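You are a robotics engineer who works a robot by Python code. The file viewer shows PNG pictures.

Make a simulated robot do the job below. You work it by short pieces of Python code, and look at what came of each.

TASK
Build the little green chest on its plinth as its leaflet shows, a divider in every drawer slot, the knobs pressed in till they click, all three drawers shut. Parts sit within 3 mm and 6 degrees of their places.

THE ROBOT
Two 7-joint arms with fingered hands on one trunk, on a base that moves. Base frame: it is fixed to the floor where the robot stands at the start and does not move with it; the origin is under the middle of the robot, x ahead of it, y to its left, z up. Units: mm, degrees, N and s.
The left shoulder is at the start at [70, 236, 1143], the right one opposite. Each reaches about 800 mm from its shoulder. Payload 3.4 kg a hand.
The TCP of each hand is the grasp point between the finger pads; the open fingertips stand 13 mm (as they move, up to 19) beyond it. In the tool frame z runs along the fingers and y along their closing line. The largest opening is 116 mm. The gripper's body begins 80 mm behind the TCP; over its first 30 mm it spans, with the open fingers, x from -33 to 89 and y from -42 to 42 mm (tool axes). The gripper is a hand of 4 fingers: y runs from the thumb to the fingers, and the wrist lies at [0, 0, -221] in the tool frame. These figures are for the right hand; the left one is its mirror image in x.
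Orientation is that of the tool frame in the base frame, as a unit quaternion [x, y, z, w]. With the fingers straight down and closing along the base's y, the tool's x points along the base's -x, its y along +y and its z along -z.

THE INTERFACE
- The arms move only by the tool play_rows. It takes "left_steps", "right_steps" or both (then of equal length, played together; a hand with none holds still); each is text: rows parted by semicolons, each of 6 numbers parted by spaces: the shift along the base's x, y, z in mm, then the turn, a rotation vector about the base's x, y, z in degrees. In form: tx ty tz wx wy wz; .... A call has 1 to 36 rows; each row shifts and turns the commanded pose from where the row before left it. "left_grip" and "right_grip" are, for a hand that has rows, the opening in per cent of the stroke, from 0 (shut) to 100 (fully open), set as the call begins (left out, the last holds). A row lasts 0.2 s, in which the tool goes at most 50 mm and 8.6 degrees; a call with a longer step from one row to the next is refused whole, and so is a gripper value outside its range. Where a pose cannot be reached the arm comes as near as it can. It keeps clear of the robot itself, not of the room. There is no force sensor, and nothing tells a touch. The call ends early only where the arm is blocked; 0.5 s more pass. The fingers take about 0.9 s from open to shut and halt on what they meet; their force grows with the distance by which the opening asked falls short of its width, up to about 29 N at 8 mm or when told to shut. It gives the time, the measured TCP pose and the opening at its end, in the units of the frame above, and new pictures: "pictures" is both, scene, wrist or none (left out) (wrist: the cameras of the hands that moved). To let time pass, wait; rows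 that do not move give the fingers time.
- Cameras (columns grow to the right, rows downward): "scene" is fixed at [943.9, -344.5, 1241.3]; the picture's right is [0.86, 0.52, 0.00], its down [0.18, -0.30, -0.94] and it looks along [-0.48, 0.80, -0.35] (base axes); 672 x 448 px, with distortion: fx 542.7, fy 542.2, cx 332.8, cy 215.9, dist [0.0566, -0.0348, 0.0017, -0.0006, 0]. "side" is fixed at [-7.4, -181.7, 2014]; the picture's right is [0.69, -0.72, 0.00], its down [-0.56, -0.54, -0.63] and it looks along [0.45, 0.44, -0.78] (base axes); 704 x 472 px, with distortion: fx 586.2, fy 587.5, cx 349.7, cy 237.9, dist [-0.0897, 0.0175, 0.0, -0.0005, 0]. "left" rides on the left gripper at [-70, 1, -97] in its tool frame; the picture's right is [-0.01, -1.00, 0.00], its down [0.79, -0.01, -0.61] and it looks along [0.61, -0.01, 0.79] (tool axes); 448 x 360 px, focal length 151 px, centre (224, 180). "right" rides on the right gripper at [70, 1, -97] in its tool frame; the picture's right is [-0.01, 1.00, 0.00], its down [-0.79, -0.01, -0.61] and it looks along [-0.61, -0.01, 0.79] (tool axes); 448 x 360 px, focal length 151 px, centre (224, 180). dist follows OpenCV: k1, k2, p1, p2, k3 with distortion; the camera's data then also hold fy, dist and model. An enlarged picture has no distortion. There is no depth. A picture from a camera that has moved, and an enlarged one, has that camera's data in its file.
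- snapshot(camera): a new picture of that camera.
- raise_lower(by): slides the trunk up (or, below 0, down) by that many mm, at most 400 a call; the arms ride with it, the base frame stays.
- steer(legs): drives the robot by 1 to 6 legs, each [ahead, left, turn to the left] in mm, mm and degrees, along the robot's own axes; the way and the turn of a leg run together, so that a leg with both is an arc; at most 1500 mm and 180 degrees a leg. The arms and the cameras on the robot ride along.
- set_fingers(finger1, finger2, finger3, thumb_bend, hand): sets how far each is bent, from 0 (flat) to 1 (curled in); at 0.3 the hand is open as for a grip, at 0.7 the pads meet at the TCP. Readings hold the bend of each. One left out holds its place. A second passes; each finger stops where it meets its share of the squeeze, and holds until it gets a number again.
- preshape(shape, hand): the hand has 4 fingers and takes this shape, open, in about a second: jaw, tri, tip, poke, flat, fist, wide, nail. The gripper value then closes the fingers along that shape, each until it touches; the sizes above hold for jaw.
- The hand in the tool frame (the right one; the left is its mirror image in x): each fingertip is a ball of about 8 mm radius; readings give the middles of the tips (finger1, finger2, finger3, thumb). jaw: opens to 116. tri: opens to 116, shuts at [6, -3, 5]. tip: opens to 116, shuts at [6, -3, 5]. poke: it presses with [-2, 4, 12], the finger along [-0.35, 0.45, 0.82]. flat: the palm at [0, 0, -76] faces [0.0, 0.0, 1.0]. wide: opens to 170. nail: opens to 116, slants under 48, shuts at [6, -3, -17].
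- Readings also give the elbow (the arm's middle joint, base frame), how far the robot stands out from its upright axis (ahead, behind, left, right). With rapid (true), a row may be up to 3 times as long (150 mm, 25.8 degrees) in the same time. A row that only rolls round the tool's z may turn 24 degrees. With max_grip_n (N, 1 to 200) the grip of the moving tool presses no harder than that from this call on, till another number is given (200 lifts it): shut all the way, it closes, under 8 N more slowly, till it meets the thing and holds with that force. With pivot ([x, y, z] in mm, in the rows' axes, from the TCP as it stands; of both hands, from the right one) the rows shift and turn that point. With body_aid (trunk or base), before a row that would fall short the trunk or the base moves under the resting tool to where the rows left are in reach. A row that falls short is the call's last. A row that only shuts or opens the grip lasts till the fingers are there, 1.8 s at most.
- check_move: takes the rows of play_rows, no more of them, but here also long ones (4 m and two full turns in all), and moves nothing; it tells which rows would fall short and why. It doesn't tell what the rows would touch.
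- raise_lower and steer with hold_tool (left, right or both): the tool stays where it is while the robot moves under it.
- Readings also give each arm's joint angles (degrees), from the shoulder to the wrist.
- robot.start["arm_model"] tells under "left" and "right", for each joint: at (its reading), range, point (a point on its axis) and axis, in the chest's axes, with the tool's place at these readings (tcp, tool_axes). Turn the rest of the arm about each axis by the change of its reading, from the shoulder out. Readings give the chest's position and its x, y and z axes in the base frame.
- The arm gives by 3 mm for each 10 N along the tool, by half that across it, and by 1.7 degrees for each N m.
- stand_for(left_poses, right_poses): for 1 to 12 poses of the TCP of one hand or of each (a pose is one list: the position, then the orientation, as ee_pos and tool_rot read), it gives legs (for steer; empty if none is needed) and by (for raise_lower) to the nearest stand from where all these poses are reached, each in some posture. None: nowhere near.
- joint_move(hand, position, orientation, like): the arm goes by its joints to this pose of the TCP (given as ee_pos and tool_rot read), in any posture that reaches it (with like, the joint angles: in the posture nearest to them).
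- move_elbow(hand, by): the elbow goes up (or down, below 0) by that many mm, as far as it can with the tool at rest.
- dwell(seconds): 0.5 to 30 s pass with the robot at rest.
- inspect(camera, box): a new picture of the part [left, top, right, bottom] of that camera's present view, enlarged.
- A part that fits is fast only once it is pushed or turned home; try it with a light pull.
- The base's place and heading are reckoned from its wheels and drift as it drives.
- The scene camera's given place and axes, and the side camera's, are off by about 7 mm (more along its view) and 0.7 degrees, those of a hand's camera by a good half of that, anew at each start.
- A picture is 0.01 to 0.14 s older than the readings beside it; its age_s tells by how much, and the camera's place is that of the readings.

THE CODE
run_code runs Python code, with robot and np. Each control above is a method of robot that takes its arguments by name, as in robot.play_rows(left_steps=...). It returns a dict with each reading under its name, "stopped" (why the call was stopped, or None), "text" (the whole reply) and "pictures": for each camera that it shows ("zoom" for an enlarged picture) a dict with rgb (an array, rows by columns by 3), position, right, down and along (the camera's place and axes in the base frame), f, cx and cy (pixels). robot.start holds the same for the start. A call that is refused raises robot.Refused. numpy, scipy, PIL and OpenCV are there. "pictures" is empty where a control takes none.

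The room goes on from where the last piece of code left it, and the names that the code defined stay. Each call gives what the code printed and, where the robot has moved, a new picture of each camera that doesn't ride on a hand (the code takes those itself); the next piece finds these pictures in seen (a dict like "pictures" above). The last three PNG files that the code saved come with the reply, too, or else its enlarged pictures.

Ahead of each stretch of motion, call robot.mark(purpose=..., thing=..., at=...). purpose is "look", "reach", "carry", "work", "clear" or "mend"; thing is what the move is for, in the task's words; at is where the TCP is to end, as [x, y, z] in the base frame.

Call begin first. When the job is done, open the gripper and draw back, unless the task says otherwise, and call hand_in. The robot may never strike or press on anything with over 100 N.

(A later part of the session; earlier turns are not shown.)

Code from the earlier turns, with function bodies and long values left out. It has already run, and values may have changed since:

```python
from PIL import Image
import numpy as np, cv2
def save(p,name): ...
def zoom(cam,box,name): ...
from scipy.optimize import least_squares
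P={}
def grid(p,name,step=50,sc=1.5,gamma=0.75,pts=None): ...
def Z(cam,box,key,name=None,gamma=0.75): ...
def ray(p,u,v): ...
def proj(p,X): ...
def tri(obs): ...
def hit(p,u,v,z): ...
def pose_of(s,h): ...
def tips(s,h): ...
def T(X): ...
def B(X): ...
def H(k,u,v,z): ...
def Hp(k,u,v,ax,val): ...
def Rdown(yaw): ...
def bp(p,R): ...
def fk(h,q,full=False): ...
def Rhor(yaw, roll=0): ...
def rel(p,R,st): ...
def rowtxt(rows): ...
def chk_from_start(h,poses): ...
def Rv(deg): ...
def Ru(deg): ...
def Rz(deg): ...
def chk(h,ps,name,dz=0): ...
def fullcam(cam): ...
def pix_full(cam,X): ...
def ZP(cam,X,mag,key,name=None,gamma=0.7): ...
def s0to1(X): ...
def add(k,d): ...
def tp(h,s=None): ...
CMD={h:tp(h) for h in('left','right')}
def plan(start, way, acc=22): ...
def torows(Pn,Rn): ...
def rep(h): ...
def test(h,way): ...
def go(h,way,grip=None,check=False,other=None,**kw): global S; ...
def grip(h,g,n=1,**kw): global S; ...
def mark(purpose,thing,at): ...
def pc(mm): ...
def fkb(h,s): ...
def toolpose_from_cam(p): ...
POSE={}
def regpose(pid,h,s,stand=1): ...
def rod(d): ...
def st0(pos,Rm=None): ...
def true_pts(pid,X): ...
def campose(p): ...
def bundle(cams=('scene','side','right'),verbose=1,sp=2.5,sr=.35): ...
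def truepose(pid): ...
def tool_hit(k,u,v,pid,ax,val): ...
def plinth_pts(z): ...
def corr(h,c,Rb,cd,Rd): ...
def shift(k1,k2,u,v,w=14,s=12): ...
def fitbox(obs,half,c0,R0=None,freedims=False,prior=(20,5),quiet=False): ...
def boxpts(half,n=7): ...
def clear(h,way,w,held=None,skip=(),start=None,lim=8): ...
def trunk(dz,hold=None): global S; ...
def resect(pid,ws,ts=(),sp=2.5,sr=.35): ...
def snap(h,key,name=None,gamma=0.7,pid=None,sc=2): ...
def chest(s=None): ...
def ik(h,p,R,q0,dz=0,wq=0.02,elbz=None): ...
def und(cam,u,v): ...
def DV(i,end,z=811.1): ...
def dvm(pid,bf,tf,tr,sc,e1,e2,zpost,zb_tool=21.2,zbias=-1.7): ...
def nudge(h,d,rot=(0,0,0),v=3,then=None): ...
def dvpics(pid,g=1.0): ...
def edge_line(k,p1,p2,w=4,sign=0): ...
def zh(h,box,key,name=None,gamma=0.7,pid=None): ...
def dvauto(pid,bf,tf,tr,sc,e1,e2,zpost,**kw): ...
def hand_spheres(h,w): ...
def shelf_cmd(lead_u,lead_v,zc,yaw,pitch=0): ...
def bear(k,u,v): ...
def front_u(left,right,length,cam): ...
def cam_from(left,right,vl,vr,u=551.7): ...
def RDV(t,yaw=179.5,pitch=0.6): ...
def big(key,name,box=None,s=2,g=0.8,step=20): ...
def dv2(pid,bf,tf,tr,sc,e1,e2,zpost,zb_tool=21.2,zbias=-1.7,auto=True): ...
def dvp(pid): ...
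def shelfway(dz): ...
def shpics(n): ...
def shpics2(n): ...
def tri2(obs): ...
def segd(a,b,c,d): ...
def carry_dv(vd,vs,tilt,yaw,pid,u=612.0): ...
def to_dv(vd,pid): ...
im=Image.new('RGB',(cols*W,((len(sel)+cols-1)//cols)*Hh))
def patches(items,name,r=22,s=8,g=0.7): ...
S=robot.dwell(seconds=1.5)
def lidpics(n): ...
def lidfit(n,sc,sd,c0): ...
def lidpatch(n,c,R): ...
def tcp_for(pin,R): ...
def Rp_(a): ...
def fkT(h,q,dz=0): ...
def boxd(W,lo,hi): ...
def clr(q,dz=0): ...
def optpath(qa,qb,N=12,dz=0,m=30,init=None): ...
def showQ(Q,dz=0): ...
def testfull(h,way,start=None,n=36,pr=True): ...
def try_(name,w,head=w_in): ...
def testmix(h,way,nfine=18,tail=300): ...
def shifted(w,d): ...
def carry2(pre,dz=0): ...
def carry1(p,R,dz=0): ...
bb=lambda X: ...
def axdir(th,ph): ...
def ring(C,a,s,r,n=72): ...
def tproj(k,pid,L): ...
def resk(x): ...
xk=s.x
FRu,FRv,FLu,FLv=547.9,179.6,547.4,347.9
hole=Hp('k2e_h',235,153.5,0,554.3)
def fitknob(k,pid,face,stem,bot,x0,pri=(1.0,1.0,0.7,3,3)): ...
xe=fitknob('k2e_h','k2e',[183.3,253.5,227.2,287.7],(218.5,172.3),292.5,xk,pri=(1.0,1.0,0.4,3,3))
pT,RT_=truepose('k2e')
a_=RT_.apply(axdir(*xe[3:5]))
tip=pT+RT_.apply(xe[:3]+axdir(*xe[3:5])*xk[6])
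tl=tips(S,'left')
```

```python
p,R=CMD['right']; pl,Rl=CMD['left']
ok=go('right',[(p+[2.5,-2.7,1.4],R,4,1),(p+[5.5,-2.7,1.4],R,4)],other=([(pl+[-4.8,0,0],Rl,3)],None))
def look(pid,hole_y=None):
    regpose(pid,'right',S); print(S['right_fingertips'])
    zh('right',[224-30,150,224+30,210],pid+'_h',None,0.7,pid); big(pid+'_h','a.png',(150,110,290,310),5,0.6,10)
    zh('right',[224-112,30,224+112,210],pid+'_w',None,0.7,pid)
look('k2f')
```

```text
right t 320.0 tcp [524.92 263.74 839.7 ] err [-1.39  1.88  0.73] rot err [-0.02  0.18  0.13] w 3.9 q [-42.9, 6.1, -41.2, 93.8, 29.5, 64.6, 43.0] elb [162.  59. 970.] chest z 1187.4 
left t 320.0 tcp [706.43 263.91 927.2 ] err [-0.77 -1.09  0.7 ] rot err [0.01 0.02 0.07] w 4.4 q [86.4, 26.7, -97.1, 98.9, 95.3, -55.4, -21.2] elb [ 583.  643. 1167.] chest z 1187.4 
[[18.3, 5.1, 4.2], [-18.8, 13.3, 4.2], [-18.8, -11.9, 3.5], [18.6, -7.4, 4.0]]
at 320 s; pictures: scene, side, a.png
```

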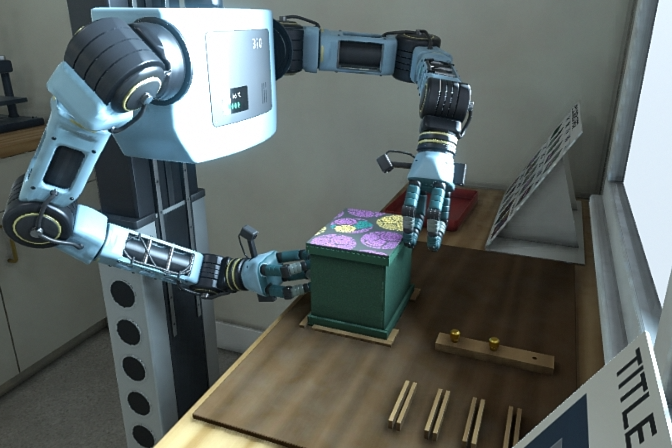

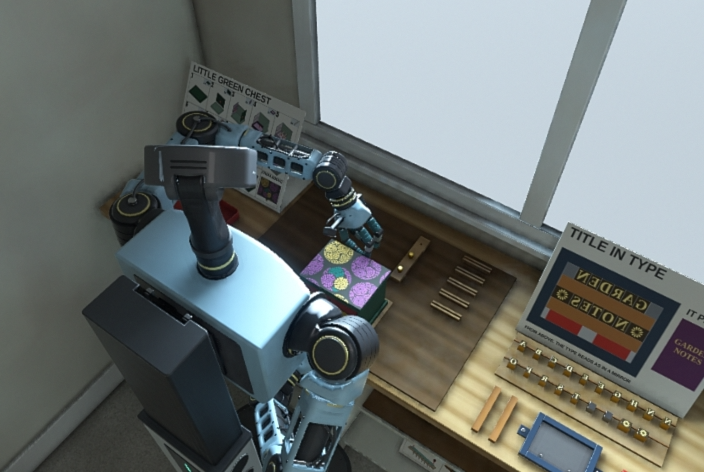

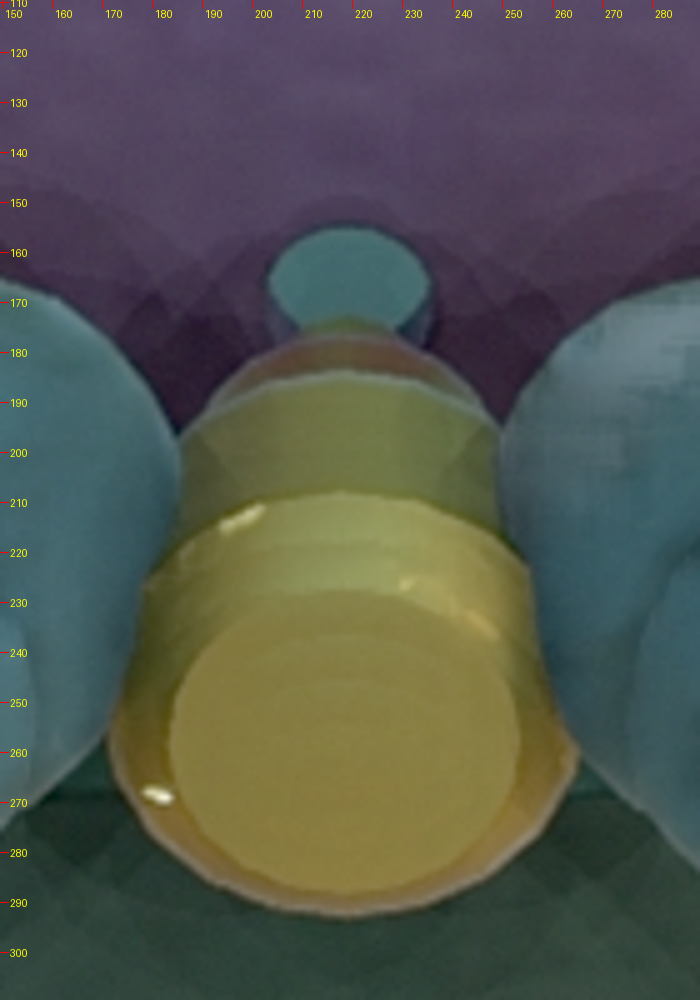

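```python
def lidcorners(pid):
    out=[]
    for nm,v_,u_ in (('L',FLv,FLu),('R',FRv,FRu)):
        o=POSE[pid]; key=pid+'_'+nm
        cfull=proj(pid+'_w',bb([u_,v_,921]))/2+[112,30]
        x0=int(np.clip(cfull[0]-37,0,448-75)); y0=int(np.clip(cfull[1]-30,0,300))
        zh('right',[x0,y0,x0+75,y0+60],key,None,0.7,pid)
        out+=[(key,[u_,v_,929.6]),(key,[u_,v_,913])]
    patches(out,'b.png',r=14,s=8)
lidcorners('k2f')
big('k2f_h','a.png',None,2,0.7,20)
```

```text
at 320 s; pictures: b.png, a.png
```

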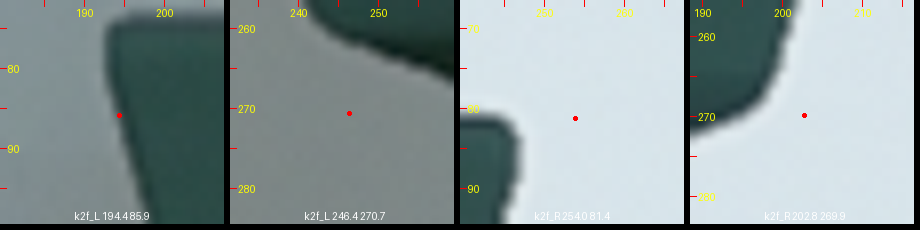

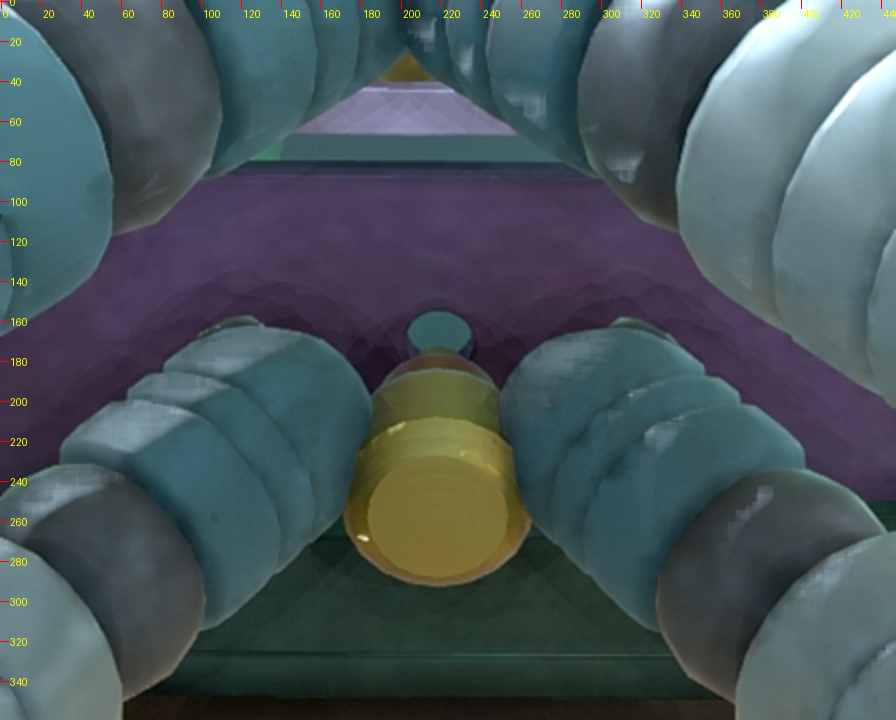

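```python
def res_lid(pid,c4):
    resect(pid,[(pid+'_L',*c4[0],bb([FLu,FLv,929.6])),(pid+'_L',*c4[1],bb([FLu,FLv,913])),(pid+'_R',*c4[2],bb([FRu,FRv,929.6])),(pid+'_R',*c4[3],bb([FRu,FRv,913]))],sp=1.5,sr=.3)
def offs(pid,hpx,uf,x):
    pT,RT_=truepose(pid); tip=pT+RT_.apply(x[:3]+axdir(*x[3:5])*xk[6]); hole=Hp(pid+'_h',*hpx,0,uf)
    print('uf',uf,'hole',hole,'tip',tip,'axis',RT_.apply(axdir(*x[3:5])),'to hole',hole-tip,'true-CMD',pT-CMD['right'][0]); return hole-tip
res_lid('k2f',[(191.3,73.3),(241.8,260.3),(247.7,80.7),(198.3,268.3)])
for uf in (554.3,555.0): offs('k2f',(219.3,169.8),uf,xe); print(Hp('k2f_h',235,88,0,uf),Hp('k2f_h',420,250,0,uf),Hp('k2f_h',235,347,0,547.5),Hp('k2f_h',160,268.5,0,547.5))
```

```text
k2f [-0.23 -0.46 -0.76 -0.25 -0.16 -0.21] [[-0.5, 0.5], [0.5, -0.4], [0.8, 0.0], [-0.7, -0.1]]
uf 554.3 hole [554.3  262.47 819.12] tip [550.96 262.55 817.86] axis [ 1.    0.01 -0.02] to hole [ 3.34 -0.08  1.26] true-CMD [-1.62  1.42 -0.03]
[554.3  259.94 833.73] [554.3  227.18 803.84] [547.5  259.58 787.74] [547.5  272.41 803.77]
uf 555.0 hole [555.   262.48 818.8 ] tip [550.96 262.55 817.86] axis [ 1.    0.01 -0.02] to hole [ 4.04 -0.07  0.93] true-CMD [-1.62  1.42 -0.03]
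[555.   259.94 833.48] [555.   227.02 803.44] [547.5  259.58 787.74] [547.5  272.41 803.77]
at 320 s; pictures: none, as the robot has not moved
```

```python
p,R=CMD['right']
ok=go('right',[(p+[0.8,0,1.15],R,2,0.5),(p+[2.6,0,1.15],R,2)])
look('k2g'); lidcorners('k2g')
```

```text
right t 320.7 tcp [528.38 262.56 841.3 ] err [-0.53  0.71  1.18] rot err [-0.02  0.18  0.13] w 3.9 q [-42.9, 6.1, -41.1, 94.2, 29.6, 64.2, 42.8] elb [163.  60. 972.] chest z 1187.5 
[[18.3, 5.1, 4.2], [-18.8, 13.3, 4.2], [-18.8, -11.9, 3.5], [18.6, -7.4, 4.0]]
at 321 s; pictures: scene, side, a.png, b.png
```

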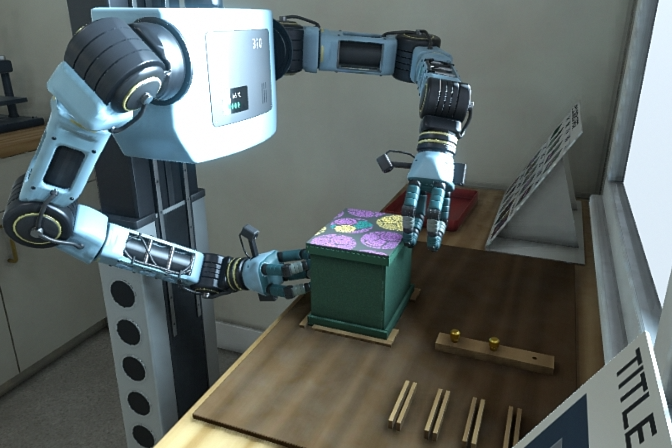

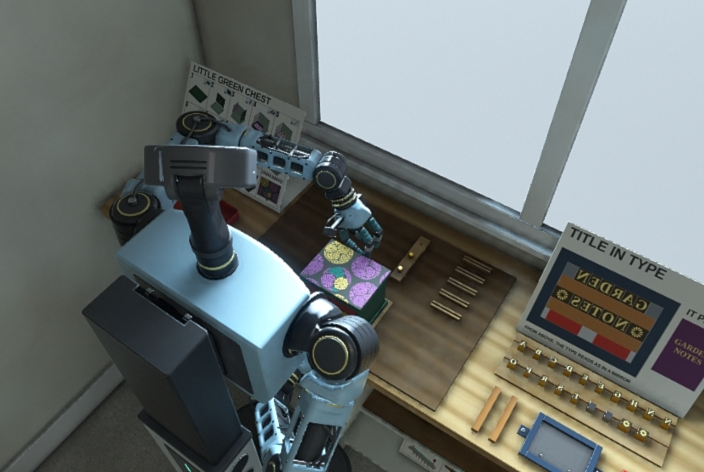

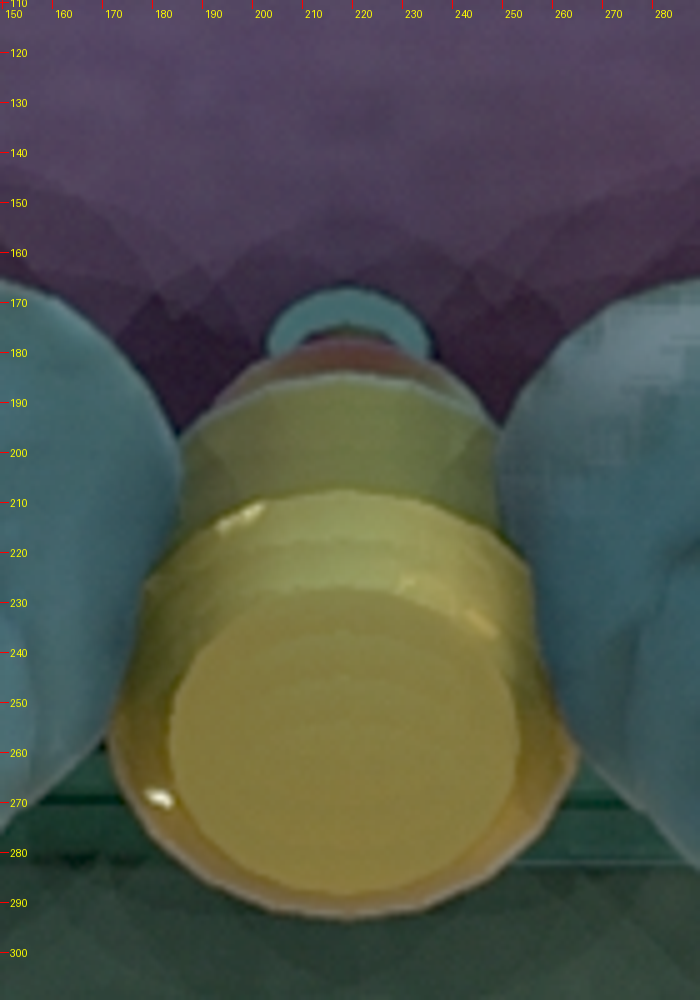

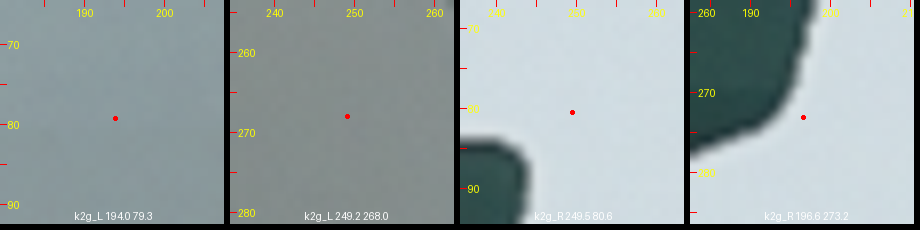

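```python
big('k2g_L','a.png',None,2,0.7,20); big('k2g_w','b.png',None,2,0.7,20)
```

```text
at 321 s; pictures: a.png, b.png
```

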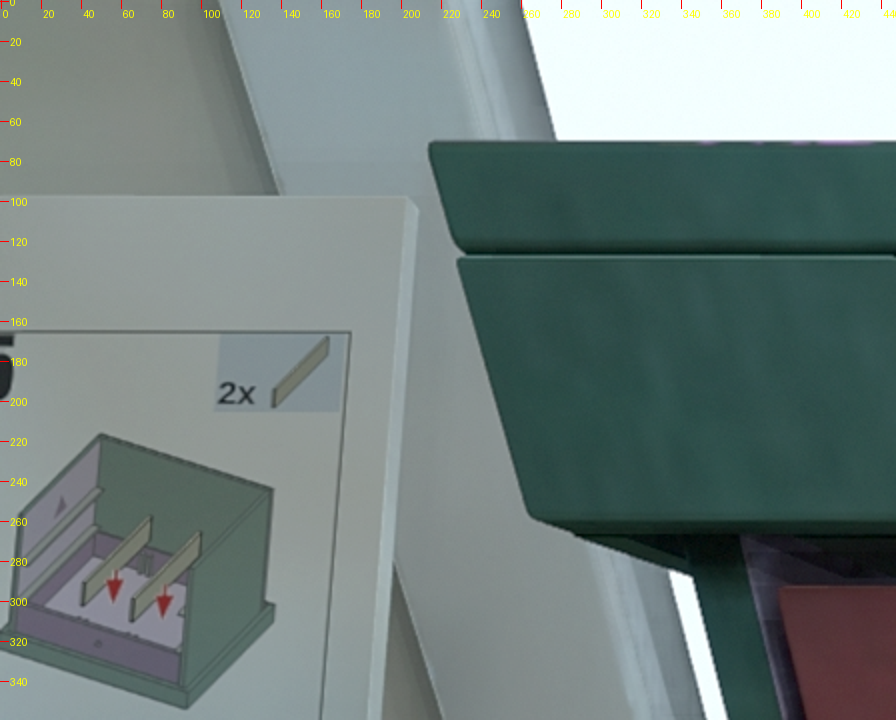

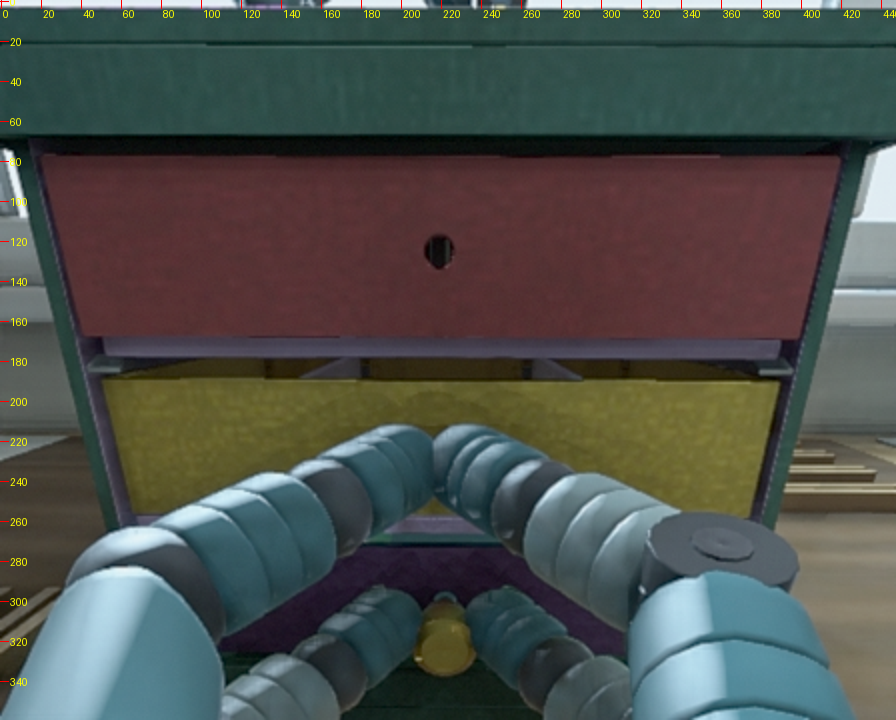

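```python
res_lid('k2g',[(212.7,69.7),(263.5,258.7),(245,83.5),(195.3,273)])
offs('k2g',(219.3,166.2+15.8),554.4,xe); print(Hp('k2g_h',160,281.5,0,547.5))
zh('right',[224-12,172,224+12,191],'k2g_z',None,0.7,'k2g'); big('k2g_z','a.png',None,2,0.5,20)
```

```text
k2g [-1.48  0.64 -0.99 -0.29 -0.29 -0.12] [[-0.8, 0.9], [0.7, -0.8], [1.2, 0.2], [-1.1, -0.2]]
uf 554.4 hole [554.4  262.4  819.31] tip [553.22 262.51 819.3 ] axis [ 1.    0.02 -0.02] to hole [ 1.18 -0.11  0.01] true-CMD [-2.01  1.35  0.19]
[547.5  272.22 804.03]
at 321 s; pictures: a.png
```

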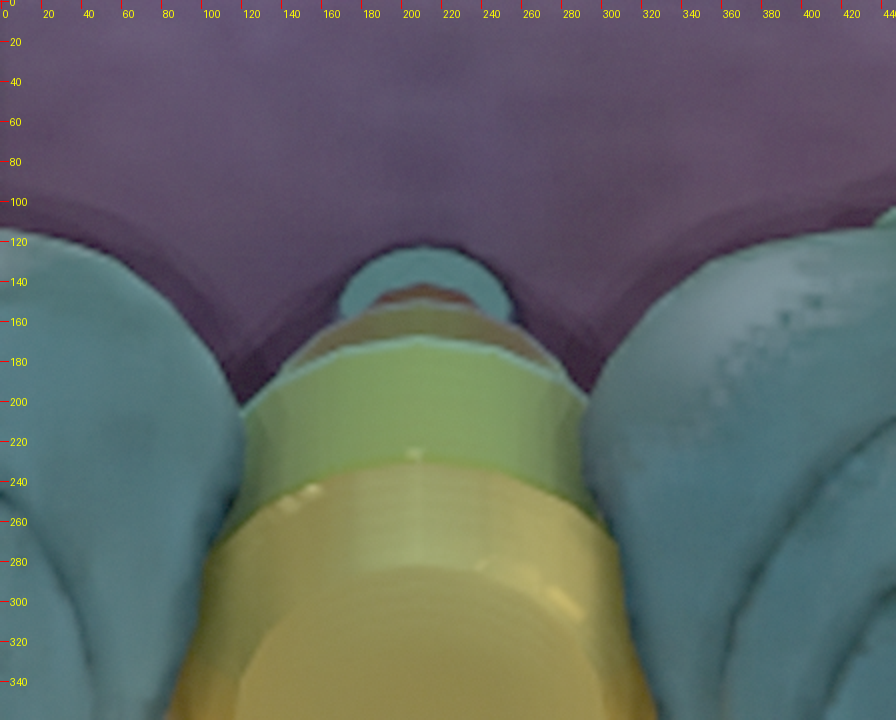

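```python
p,R=CMD['right']
mark('work','knob',p+[9,0,0])
ok=go('right',[(p+[6.0,0,0],R,1.5)])
look('k2h'); big('k2h_h','b.png',None,2,0.7,20)
```

```text
right t 321.9 tcp [532.44 262.   842.  ] err [-2.47  0.14  1.88] rot err [-0.02  0.18  0.13] w 3.8 q [-42.6, 6.0, -40.9, 94.5, 29.8, 63.4, 42.7] elb [162.  60. 970.] chest z 1187.4 
[[18.3, 5.1, 4.2], [-18.8, 11.9, 4.4], [-18.8, -11.9, 3.5], [18.6, -7.4, 4.0]]
at 322 s; pictures: scene, side, a.png, b.png
```

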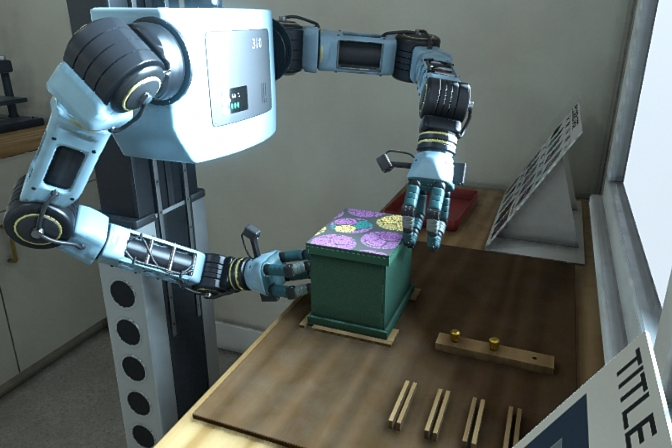

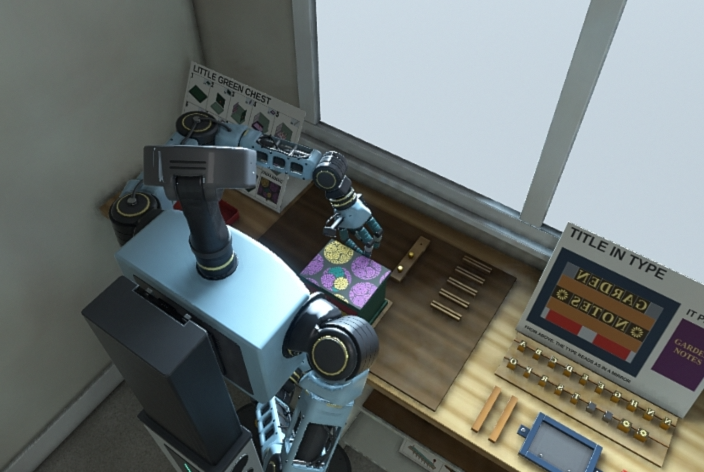

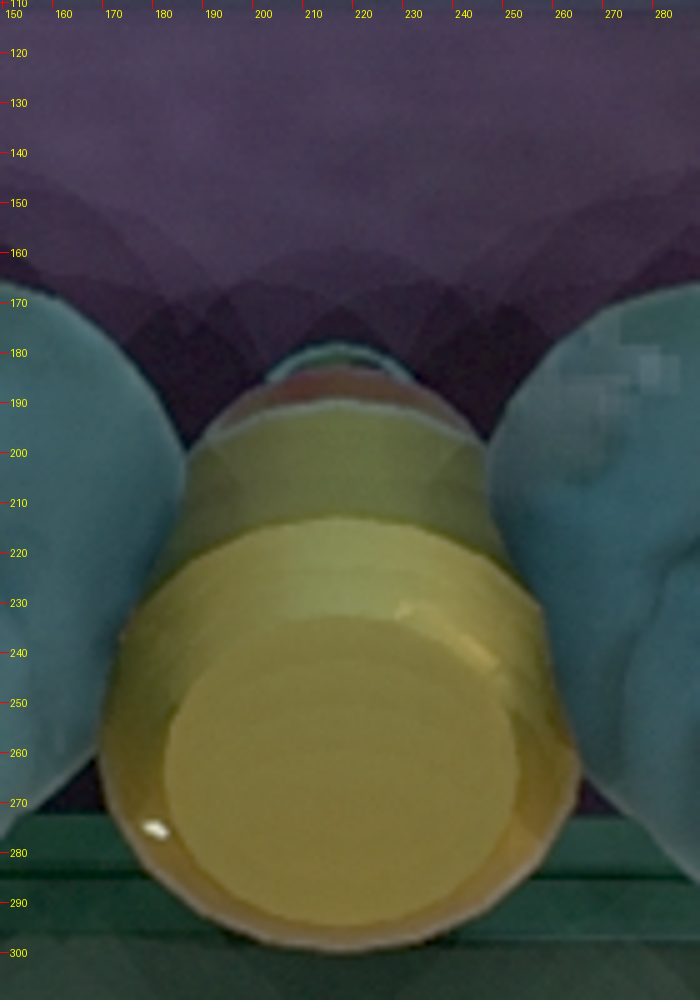

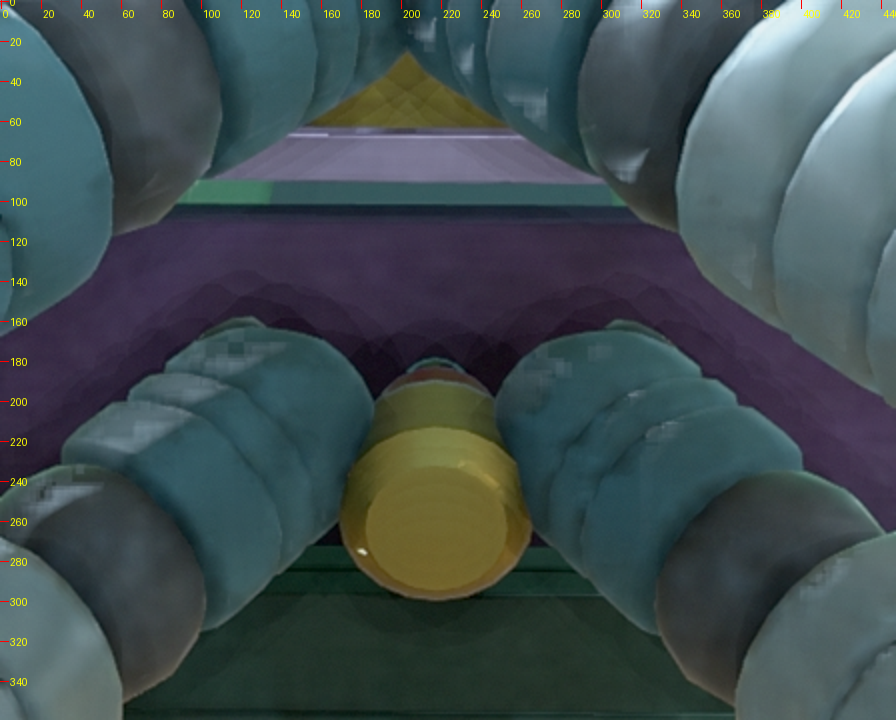

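```python
print([k for k in P.keys()])
zh('right',[224-12,172,224+12,191],'k2h_z',None,0.7,'k2h'); big('k2h_z','a.png',None,2,0.5,20)
lidcorners('k2h')
```

```text
['s_pl', 'd_pl', 's_pd', 'd_pd', 'd_dr', 'd_dv', 's_dv', 's_lid', 's_dr', 'd_rk', 's_rk', 's_kn', 's_lh', 'd_lh', 's_rh', 'r_a', 'r_b', 'r_c', 's_g1', 's_g2', 's_g3', 's_p1', 's_p2', 'd_p1', 's_r1', 's_r2', 's_r3', 's_sh', 'r_sh', 'd_tb', 'r_bs', 'l_bs', 's_te', 's_h1', 'd_rh1', 'r_1', 'r1_pl', 'r1_dr', 'r1_dv', 's_a', 'd_a', 'r_a2', 'r2_a', 'r2_b', 's2_a', 's3_a', 'r3_a', 's4_a', 's4_b', 'r4_a', 'd4_a', 's4_c', 's5_a', 's5_b', 'd5_a', 's5_c', 's5_d', 's6_a', 's6_b', 's7_a', 'd7_a', 's8_a', 's8_b', 's9_a', 'r9_a', 's9_b', 'r10_a', 'd10_a', 's10_a', 's11_a', 'd11_a', 'r11_a', 's11_b', 's11_c', 's12_a', 'd12_a', 's12_pl', 's13_a', 'd13_a', 'r13_a', 's14_a', 'd14_a', 's14_b', 'd14_c', 'r14_a', 's14_c', 's15_a', 'd15_a', 's15_b', 's16_a', 'd16_a', 'r16_a', 'r16_b', 's17_a', 'd17_a', 'r17_a', 's18_a', 'd18_a', 's18_b', 's19_a', 'd19_a', 's19_b', 's20_a', 'd20_a', 's20_b', 's21_a', 'd21_a', 's22_a', 'r22_a', 's22_b', 'r23_a', 's24_a', 'd24_a', 'r24_a', 'r24_b', 'd24_b', 's25_a', 's25_b', 'r25_b', 's26_a', 's26_b', 's27_a', 's28_a', 'r28_a', 'd28_a', 'r28_b', 'r28_c', 's29_a', 'r29_a', 's30_a', 'r30_a', 'r30_b', 's30_b', 'd30_a', 's31_a', 'r31_b', 's31_c', 'd31_a', 'r31_c', 's32_a', 'r32_b', 's32_b', 's33_a', 'r33_b', 's34_a', 'r34_b', 'r35_a', 'r35_b', 's35_a', 'l36_a', 's36_a', 'l36_b', 'l36_c', 'l36_d', 'l37_b', 'l38_b', 'l39_a', 's39_a', 'l39_b', 'l39_c', 'l40_a', 'l40_b', 'l40_c', 'l41_a', 'l41_b', 'l41_c', 'l42_a', 'l42_b', 'l43_a', 'l43_b', 'l43_c', 'l44_a', 'l44_b', 'l44_c', 'l45_a', 's45_a', 'l46_a', 'l47_a', 'l47_b', 'l47_c', 'l48_a', 'l48_b', 'l48_c', 'l49_a', 'l49_b', 'l49_c', 'l50_a', 'l50_b', 'l51_a',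 'l51_c', 'l52_a', 'l52_b', 'r53_a', 's53_a', 's53_b', 'r54_a', 's55_a', 'r55_a', 's55_b', 'd55_a', 's55_c', 'd55_b', 'r55_b', 's56_a', 'r56_b', 'd56_a', 's57_a', 'r57_b', 's58_a', 'r58_b', 'r58_c', 'r58_d', 's58_b', 'r59_c', 'r59_d', 's59_b', 'l60_a', 's60_a', 'l61_a', 's62_a', 'd62_a', 'l62_a', 'l62_b', 's62_b', 's63_a', 'l63_b', 's64_a', 's65_a', 'l65_b', 'l66_b', 'l67_a', 'd67_a', 'l68_a', 'l69_w', 'l69_a', 'l69_b', 'l69_c', 'l70_b', 'l70_c', 'l70_a', 'sd', 'l71_b', 'l71_c', 'l71_a', 'l72_b', 'l72_c', 'l72_a', 'l72_w', 'sc', 'l73_b', 'l73_c', 'l73_a', 'l74_a', 'l75_b', 'l75_c', 'l75_a', 'l76_b', 'l76_c', 'l76_a', 'l77_b', 'l77_c', 'l77_a', 'l78_c', 'l79_b', 'l79_c', 'l79_a', 'l80_b', 'l80_c', 'l80_a', 'sc80', 'l80_w', 'sc81', 'l81_w', 'sd81', 'r82_a', 's82_a', 'r83_a', 's83_a', 's84_a', 'r84_a', 'l84_a', 'l84_b', 's85_a', 'l85_b', 'r85_a', 'r85_b', 's86_a', 'l86_b', 'r86_a', 's87_a', 'l87_b', 'r87_a', 's88_a', 'l88_b', 'r88_a', 's89_a', 'l89_b', 'r89_a', 's90_a', 'l90_b', 'r90_a', 'sd91', 'sc91', 'scL', 'sdL', 'sc92', 'l92_a', 'sc93', 'l93_a', 'sc94', 'sc94b', 'l94_a', 'sc95', 'l95_a', 's96_a', 'l96_a', 'l96_b', 'r96_b', 's97_a', 'l97_a', 's98_a', 's99_a', 'l99_b', 'l100_a', 'sd100', 'l101_b', 'l101_c', 'l101_a', 'l102_b', 'l102_c', 'l102_a', 'l103_b', 'l103_c', 'l103_a', 'l104_b', 'l104_c', 'l104_a', 'l105_a', 'sdL105', 'l106_b', 'l106_c', 'l106_a', 'l107_b', 'l107_c', 'l107_a', 'l108_b', 'l108_c', 'l108_a', 'l109_b', 'l109_c', 'l109_a', 'l110_a', 'sdL110', 'l111_b', 'l111_c', 'l111_a', 'l112_b', 'l112_c', 'l112_a', 'l113_b', 'l113_c', 'l113_a', 'l114_b', 'l114_c', 'l114_a', 's114_a', 's115_a', 's116_a', 'sd116', 'sdLid', 'scLid', 'sdLf', 'scW', 'sdW', 'scP', 'sdP', 's117', 'l117_a', 's118', 'l118_a', 's119', 'l119_a', 'l120_a', 'sc121', 'sd121', 'l121_a', 'sc122',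 'sd122', 'sc123', 'sd123', 'l123_a', 'sc124', 'sd124', 'l124_a', 'sc125', 'sd125', 's13a', 's13b', 's13c', 'lid_b4', 'lid_af', 'k2a_s', 'k2a_d', 'k2a_h', 'k2a_h2', 'k2b_s', 'k2b_h', 'k2c_s', 'k2c_h', 'k2d_s', 'k2d_h', 'k2d_w', 'k2d_h2', 'k2d_hh', 'k2d_w2', 'k2e_h', 'k2e_w', 'k2e_L', 'k2e_R', 'Lb1_s', 'Lb1_h', 'k2f_h', 'k2f_w', 'k2f_L', 'k2f_R', 'k2g_h', 'k2g_w', 'k2g_L', 'k2g_R', 'k2g_z', 'k2h_h', 'k2h_w']
at 322 s; pictures: a.png, b.png
```

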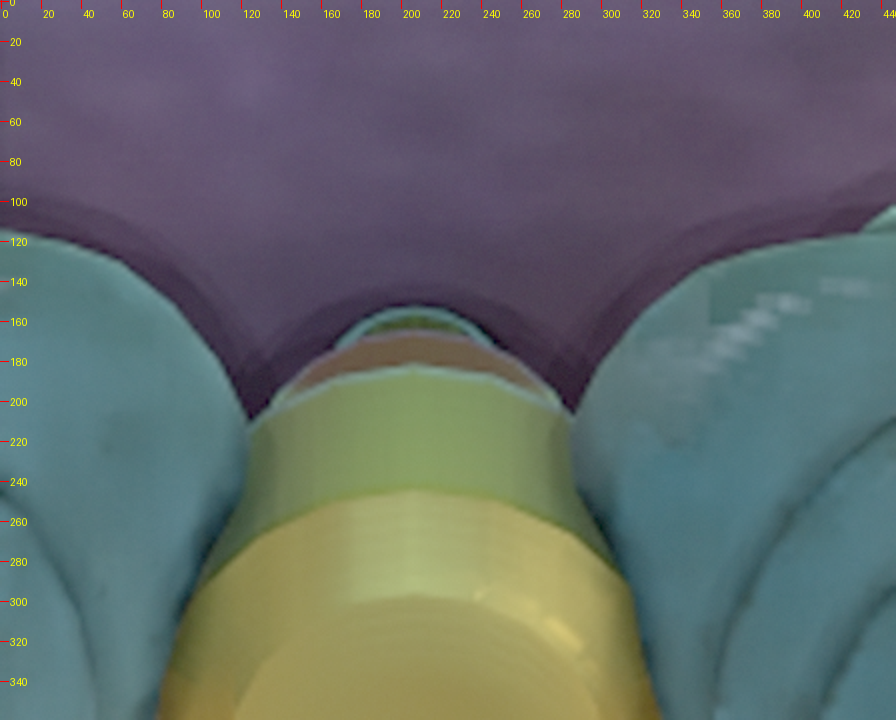

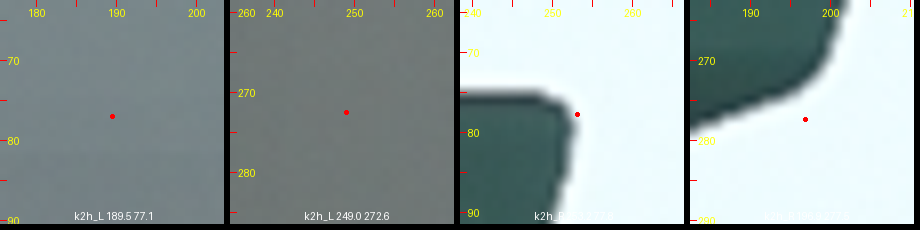

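```python
def autocorn(pid):
    out=[]
    for nm in 'LR':
        a=P[pid+'_'+nm]['rgb'].astype(float); g=a.mean(2); green=((a[...,1]-a[...,0])>10)&(g<105)
        green=cv2.morphologyEx(green.astype(np.uint8),cv2.MORPH_OPEN,np.ones((5,5)))
        if nm=='R': g=g[:,::-1]; green=green[:,::-1]
        cols=np.arange(400,440); yt=int(np.median([np.argmax(green[:,c]>0) for c in cols]))
        def sub(v):
            d=np.abs(np.diff(v)); i=d.argmax(); w=d[max(i-2,0):i+3]; return (w*np.arange(max(i-2,0),max(i-2,0)+len(w))).sum()/w.sum()+.5
        ys=[y for y in list(range(yt+10,yt+40))+list(range(yt+75,yt+170)) if green[y].any()]
        xs=[]
        for y in ys:
            x0=np.argmax(green[y]>0); xs.append(x0-5+sub(g[y,x0-5:x0+6]))
        k=np.polyfit(ys,xs,1); r=np.abs(np.polyval(k,ys)-xs); m=r<np.maximum(1.,np.percentile(r,60)); k=np.polyfit(np.array(ys)[m],np.array(xs)[m],1)
        xc=int(np.polyval(k,yt)); ytop=np.median([yt-5+sub(g[yt-5:yt+6,c]) for c in range(xc+10,xc+50)])
        # bottom corner: where the outline leaves the side line
        yb=yt+170
        while yb<355 and green[yb].any() and np.argmax(green[yb]>0)-np.polyval(k,yb)<4: yb+=1
        yb-=0.5; pts=[(np.polyval(k,ytop),ytop),(np.polyval(k,yb),yb)]
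        out+=[((447-x) if nm=='R' else x,y) for x,y in pts]
    return out
for pid in ('k2f','k2g','k2h'): print(pid,np.round(autocorn(pid),1).tolist())
res_lid('k2h',autocorn('k2h'))
print('purple edges',Hp('k2h_h',235,109.5,0,554.4),Hp('k2h_h',160,272.3,0,554.4),'plinth',Hp('k2h_h',160,297.3,0,547.5), 'hole top',Hp('k2h_h',217.5,177.5,0,554.4))
im=Image.new('RGB',(448*3,360*2))
for i,k in enumerate(['r28_b','r28_c','r30_a','r30_b','r35_a','r35_b']): im.paste(Image.fromarray((255*(P[k]['rgb']/255.)**.7).astype(np.uint8)),((i%3)*448,(i//3)*360))
im.save('a.png')
```

```text
k2f [[219.3, 73.1], [55.4, 283.5], [248.9, 80.7], [198.4, 270.5]]
k2g [[211.9, 69.8], [287.9, 354.5], [246.1, 83.9], [194.6, 274.5]]
Traceback (most recent call last):
  File "code285", line 22, in <module>
    for pid in ('k2f','k2g','k2h'): print(pid,np.round(autocorn(pid),1).tolist())
                                                       ~~~~~~~~^^^^^
  File "code285", line 13, in autocorn
    x0=np.argmax(green[y]>0); xs.append(x0-5+sub(g[y,x0-5:x0+6]))
                                             ~~~^^^^^^^^^^^^^^^^
  File "code285", line 9, in sub
    d=np.abs(np.diff(v)); i=d.argmax(); w=d[max(i-2,0):i+3]; return (w*np.arange(max(i-2,0),max(i-2,0)+len(w))).sum()/w.sum()+.5
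                            ~~~~~~~~^^
ValueError: attempt to get argmax of an empty sequence
at 322 s; pictures: none, as the robot has not moved
```

```python
def showcorn(pid,name='b.png'):
    items=[]
    for nm,v_,u_ in (('L',FLv,FLu),('R',FRv,FRu)):
        items+=[(pid+'_'+nm,[u_,v_,929.6]),(pid+'_'+nm,[u_,v_,913])]
    patches(items,name,r=34,s=5)
showcorn('k2h')
im=Image.new('RGB',(448*3,360*2))
for i,k in enumerate(['r28_b','r28_c','r30_a','r30_b','r35_a','r35_b']): im.paste(Image.fromarray((255*(P[k]['rgb']/255.)**.7).astype(np.uint8)),((i%3)*448,(i//3)*360))
im.save('a.png')
```

```text
at 322 s; pictures: b.png, a.png
```

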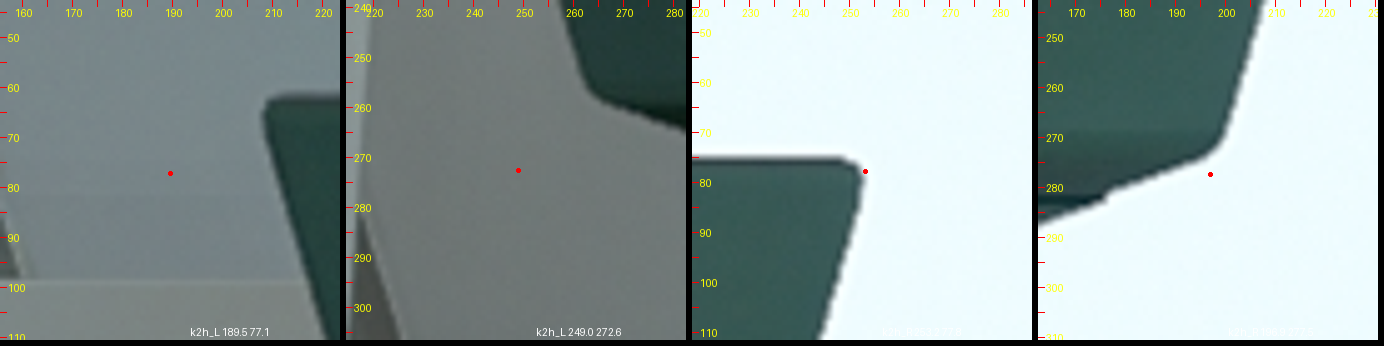

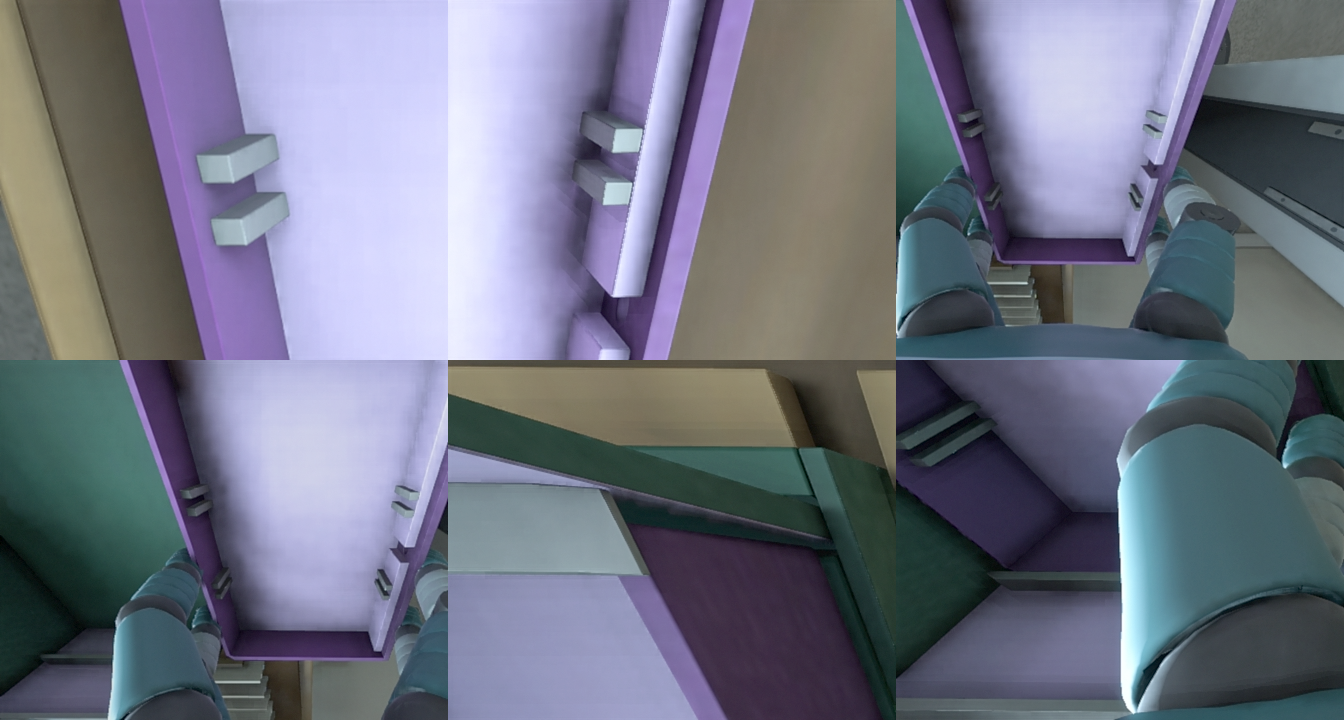

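```python
res_lid('k2h',[(206.8,61.5),(263.3,258.5),(254,75),(198.8,272.7)])
pT,RT_=truepose('k2h'); print('true',pT,'pin',pT+RT_.apply([-19,0,4.2]),'true-CMD',pT-CMD['right'][0])
print('purple edges',Hp('k2h_h',235,109.5,0,554.4),Hp('k2h_h',160,272.3,0,554.4),'plinth',Hp('k2h_h',160,297.3,0,547.5), 'hole top',Hp('k2h_h',217.5,177.5,0,554.4))
p,R=CMD['right']
rows=np.zeros((6,6)); rows[2:,:3]=B(np.array([-7.5,0.3,-4.5]))*np.array([[.15],[.35],[.35],[.15]])
mark('reach','knob',p+[-7.5,0.3,-4.5])
S=robot.play_rows(right_steps=rowtxt(rows),right_grip=12.5,max_grip_n=200); CMD['right']=(p+[-7.5,0.3,-4.5],R); rep('right')
look('k2i'); big('k2i_h','b.png',None,2,0.7,20)
```

```text
k2h [-1.48  0.82 -1.27 -0.28 -0.11 -0.12] [[-0.3, 0.9], [0.2, -0.8], [0.5, 0.2], [-0.4, -0.2]]
true [530.96 262.82 840.73] pin [539.   262.75 823.01] true-CMD [-3.95  0.96  0.61]
purple edges [554.4  259.51 834.16] [554.4  272.05 804.37] plinth [547.5  271.54 803.81] hole top [554.4  262.24 822.37]
right t 324.3 tcp [527.36 261.92 836.6 ] err [-0.05 -0.24  0.98] rot err [-0.02  0.11  0.12] w 20.1 q [-42.5, 5.9, -41.1, 93.1, 29.5, 64.8, 43.2] elb [164.  64. 971.] chest z 1188.4 
[[18.9, 18.1, 4.9], [-19.4, 18.8, 4.6], [-19.0, -19.6, 5.2], [19.1, -18.3, 5.3]]
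at 324 s; pictures: scene, side, a.png, b.png
```

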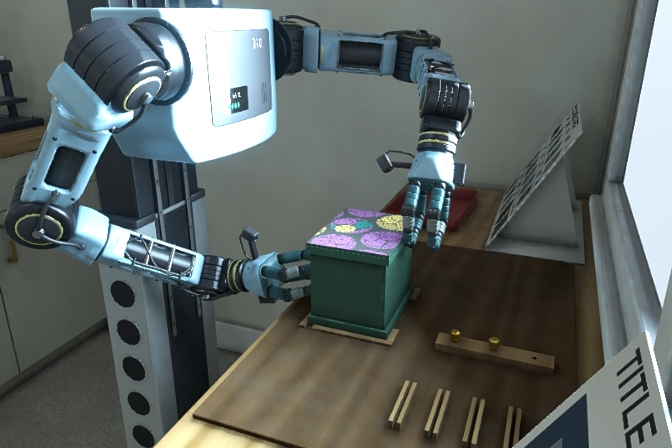

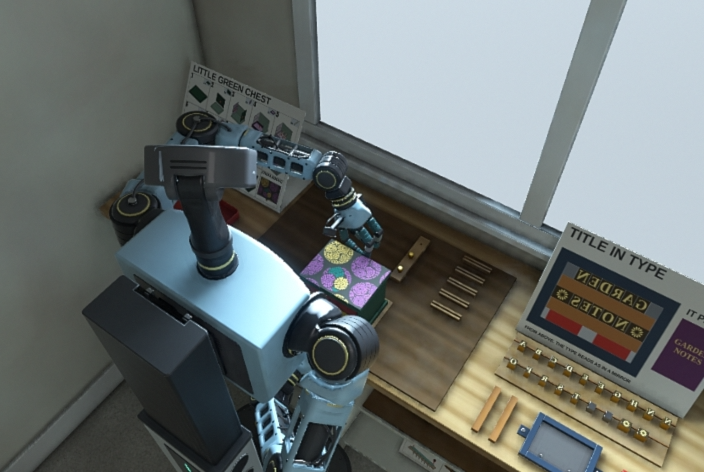

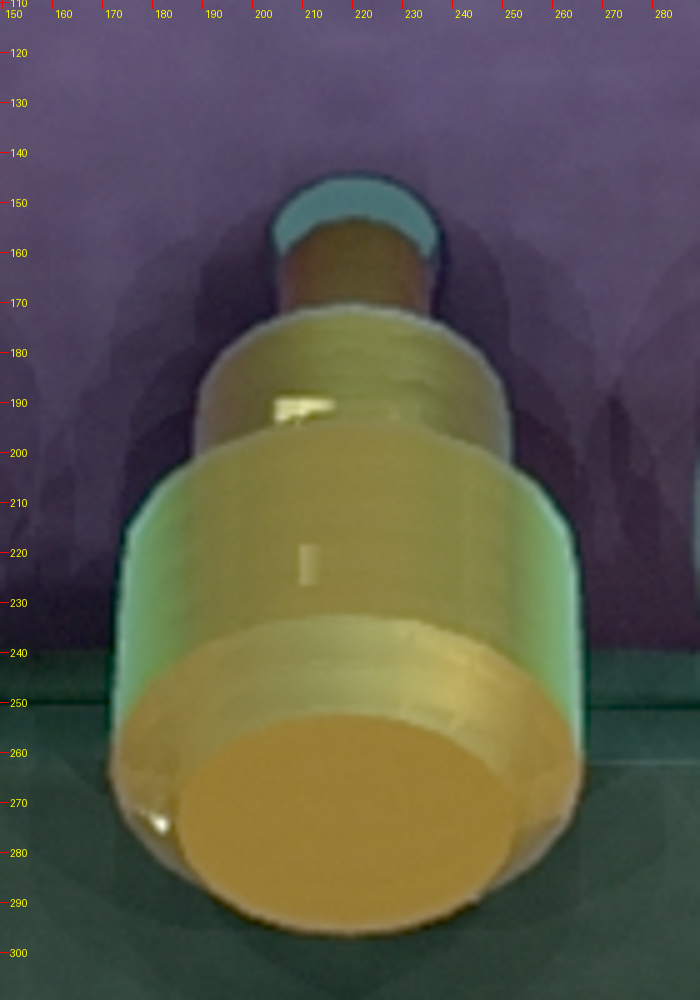

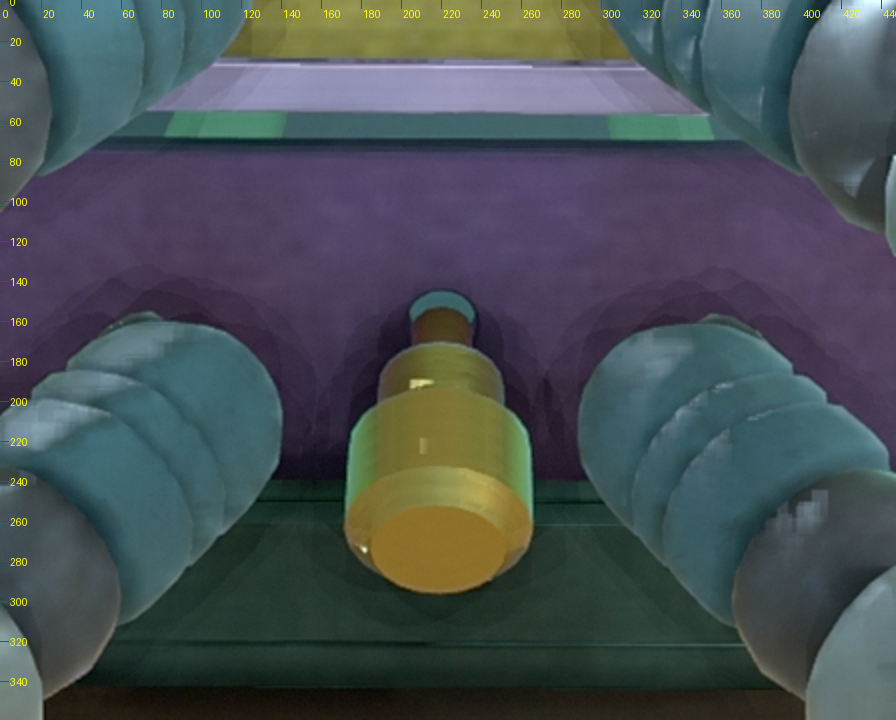

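```python
zh('right',[224-30,150,224+30,210],'k2i_h2',None,0.7,'k2i'); big('k2i_h2','a.png',(150,110,290,310),5,0.6,10)
zh('right',[224-10,170,224+10,186],'k2i_z',None,0.7,'k2i'); big('k2i_z','c.png',None,2,0.5,20)
lidcorners('k2i'); showcorn('k2i')
```

```text
at 324 s; pictures: a.png, c.png, b.png
```

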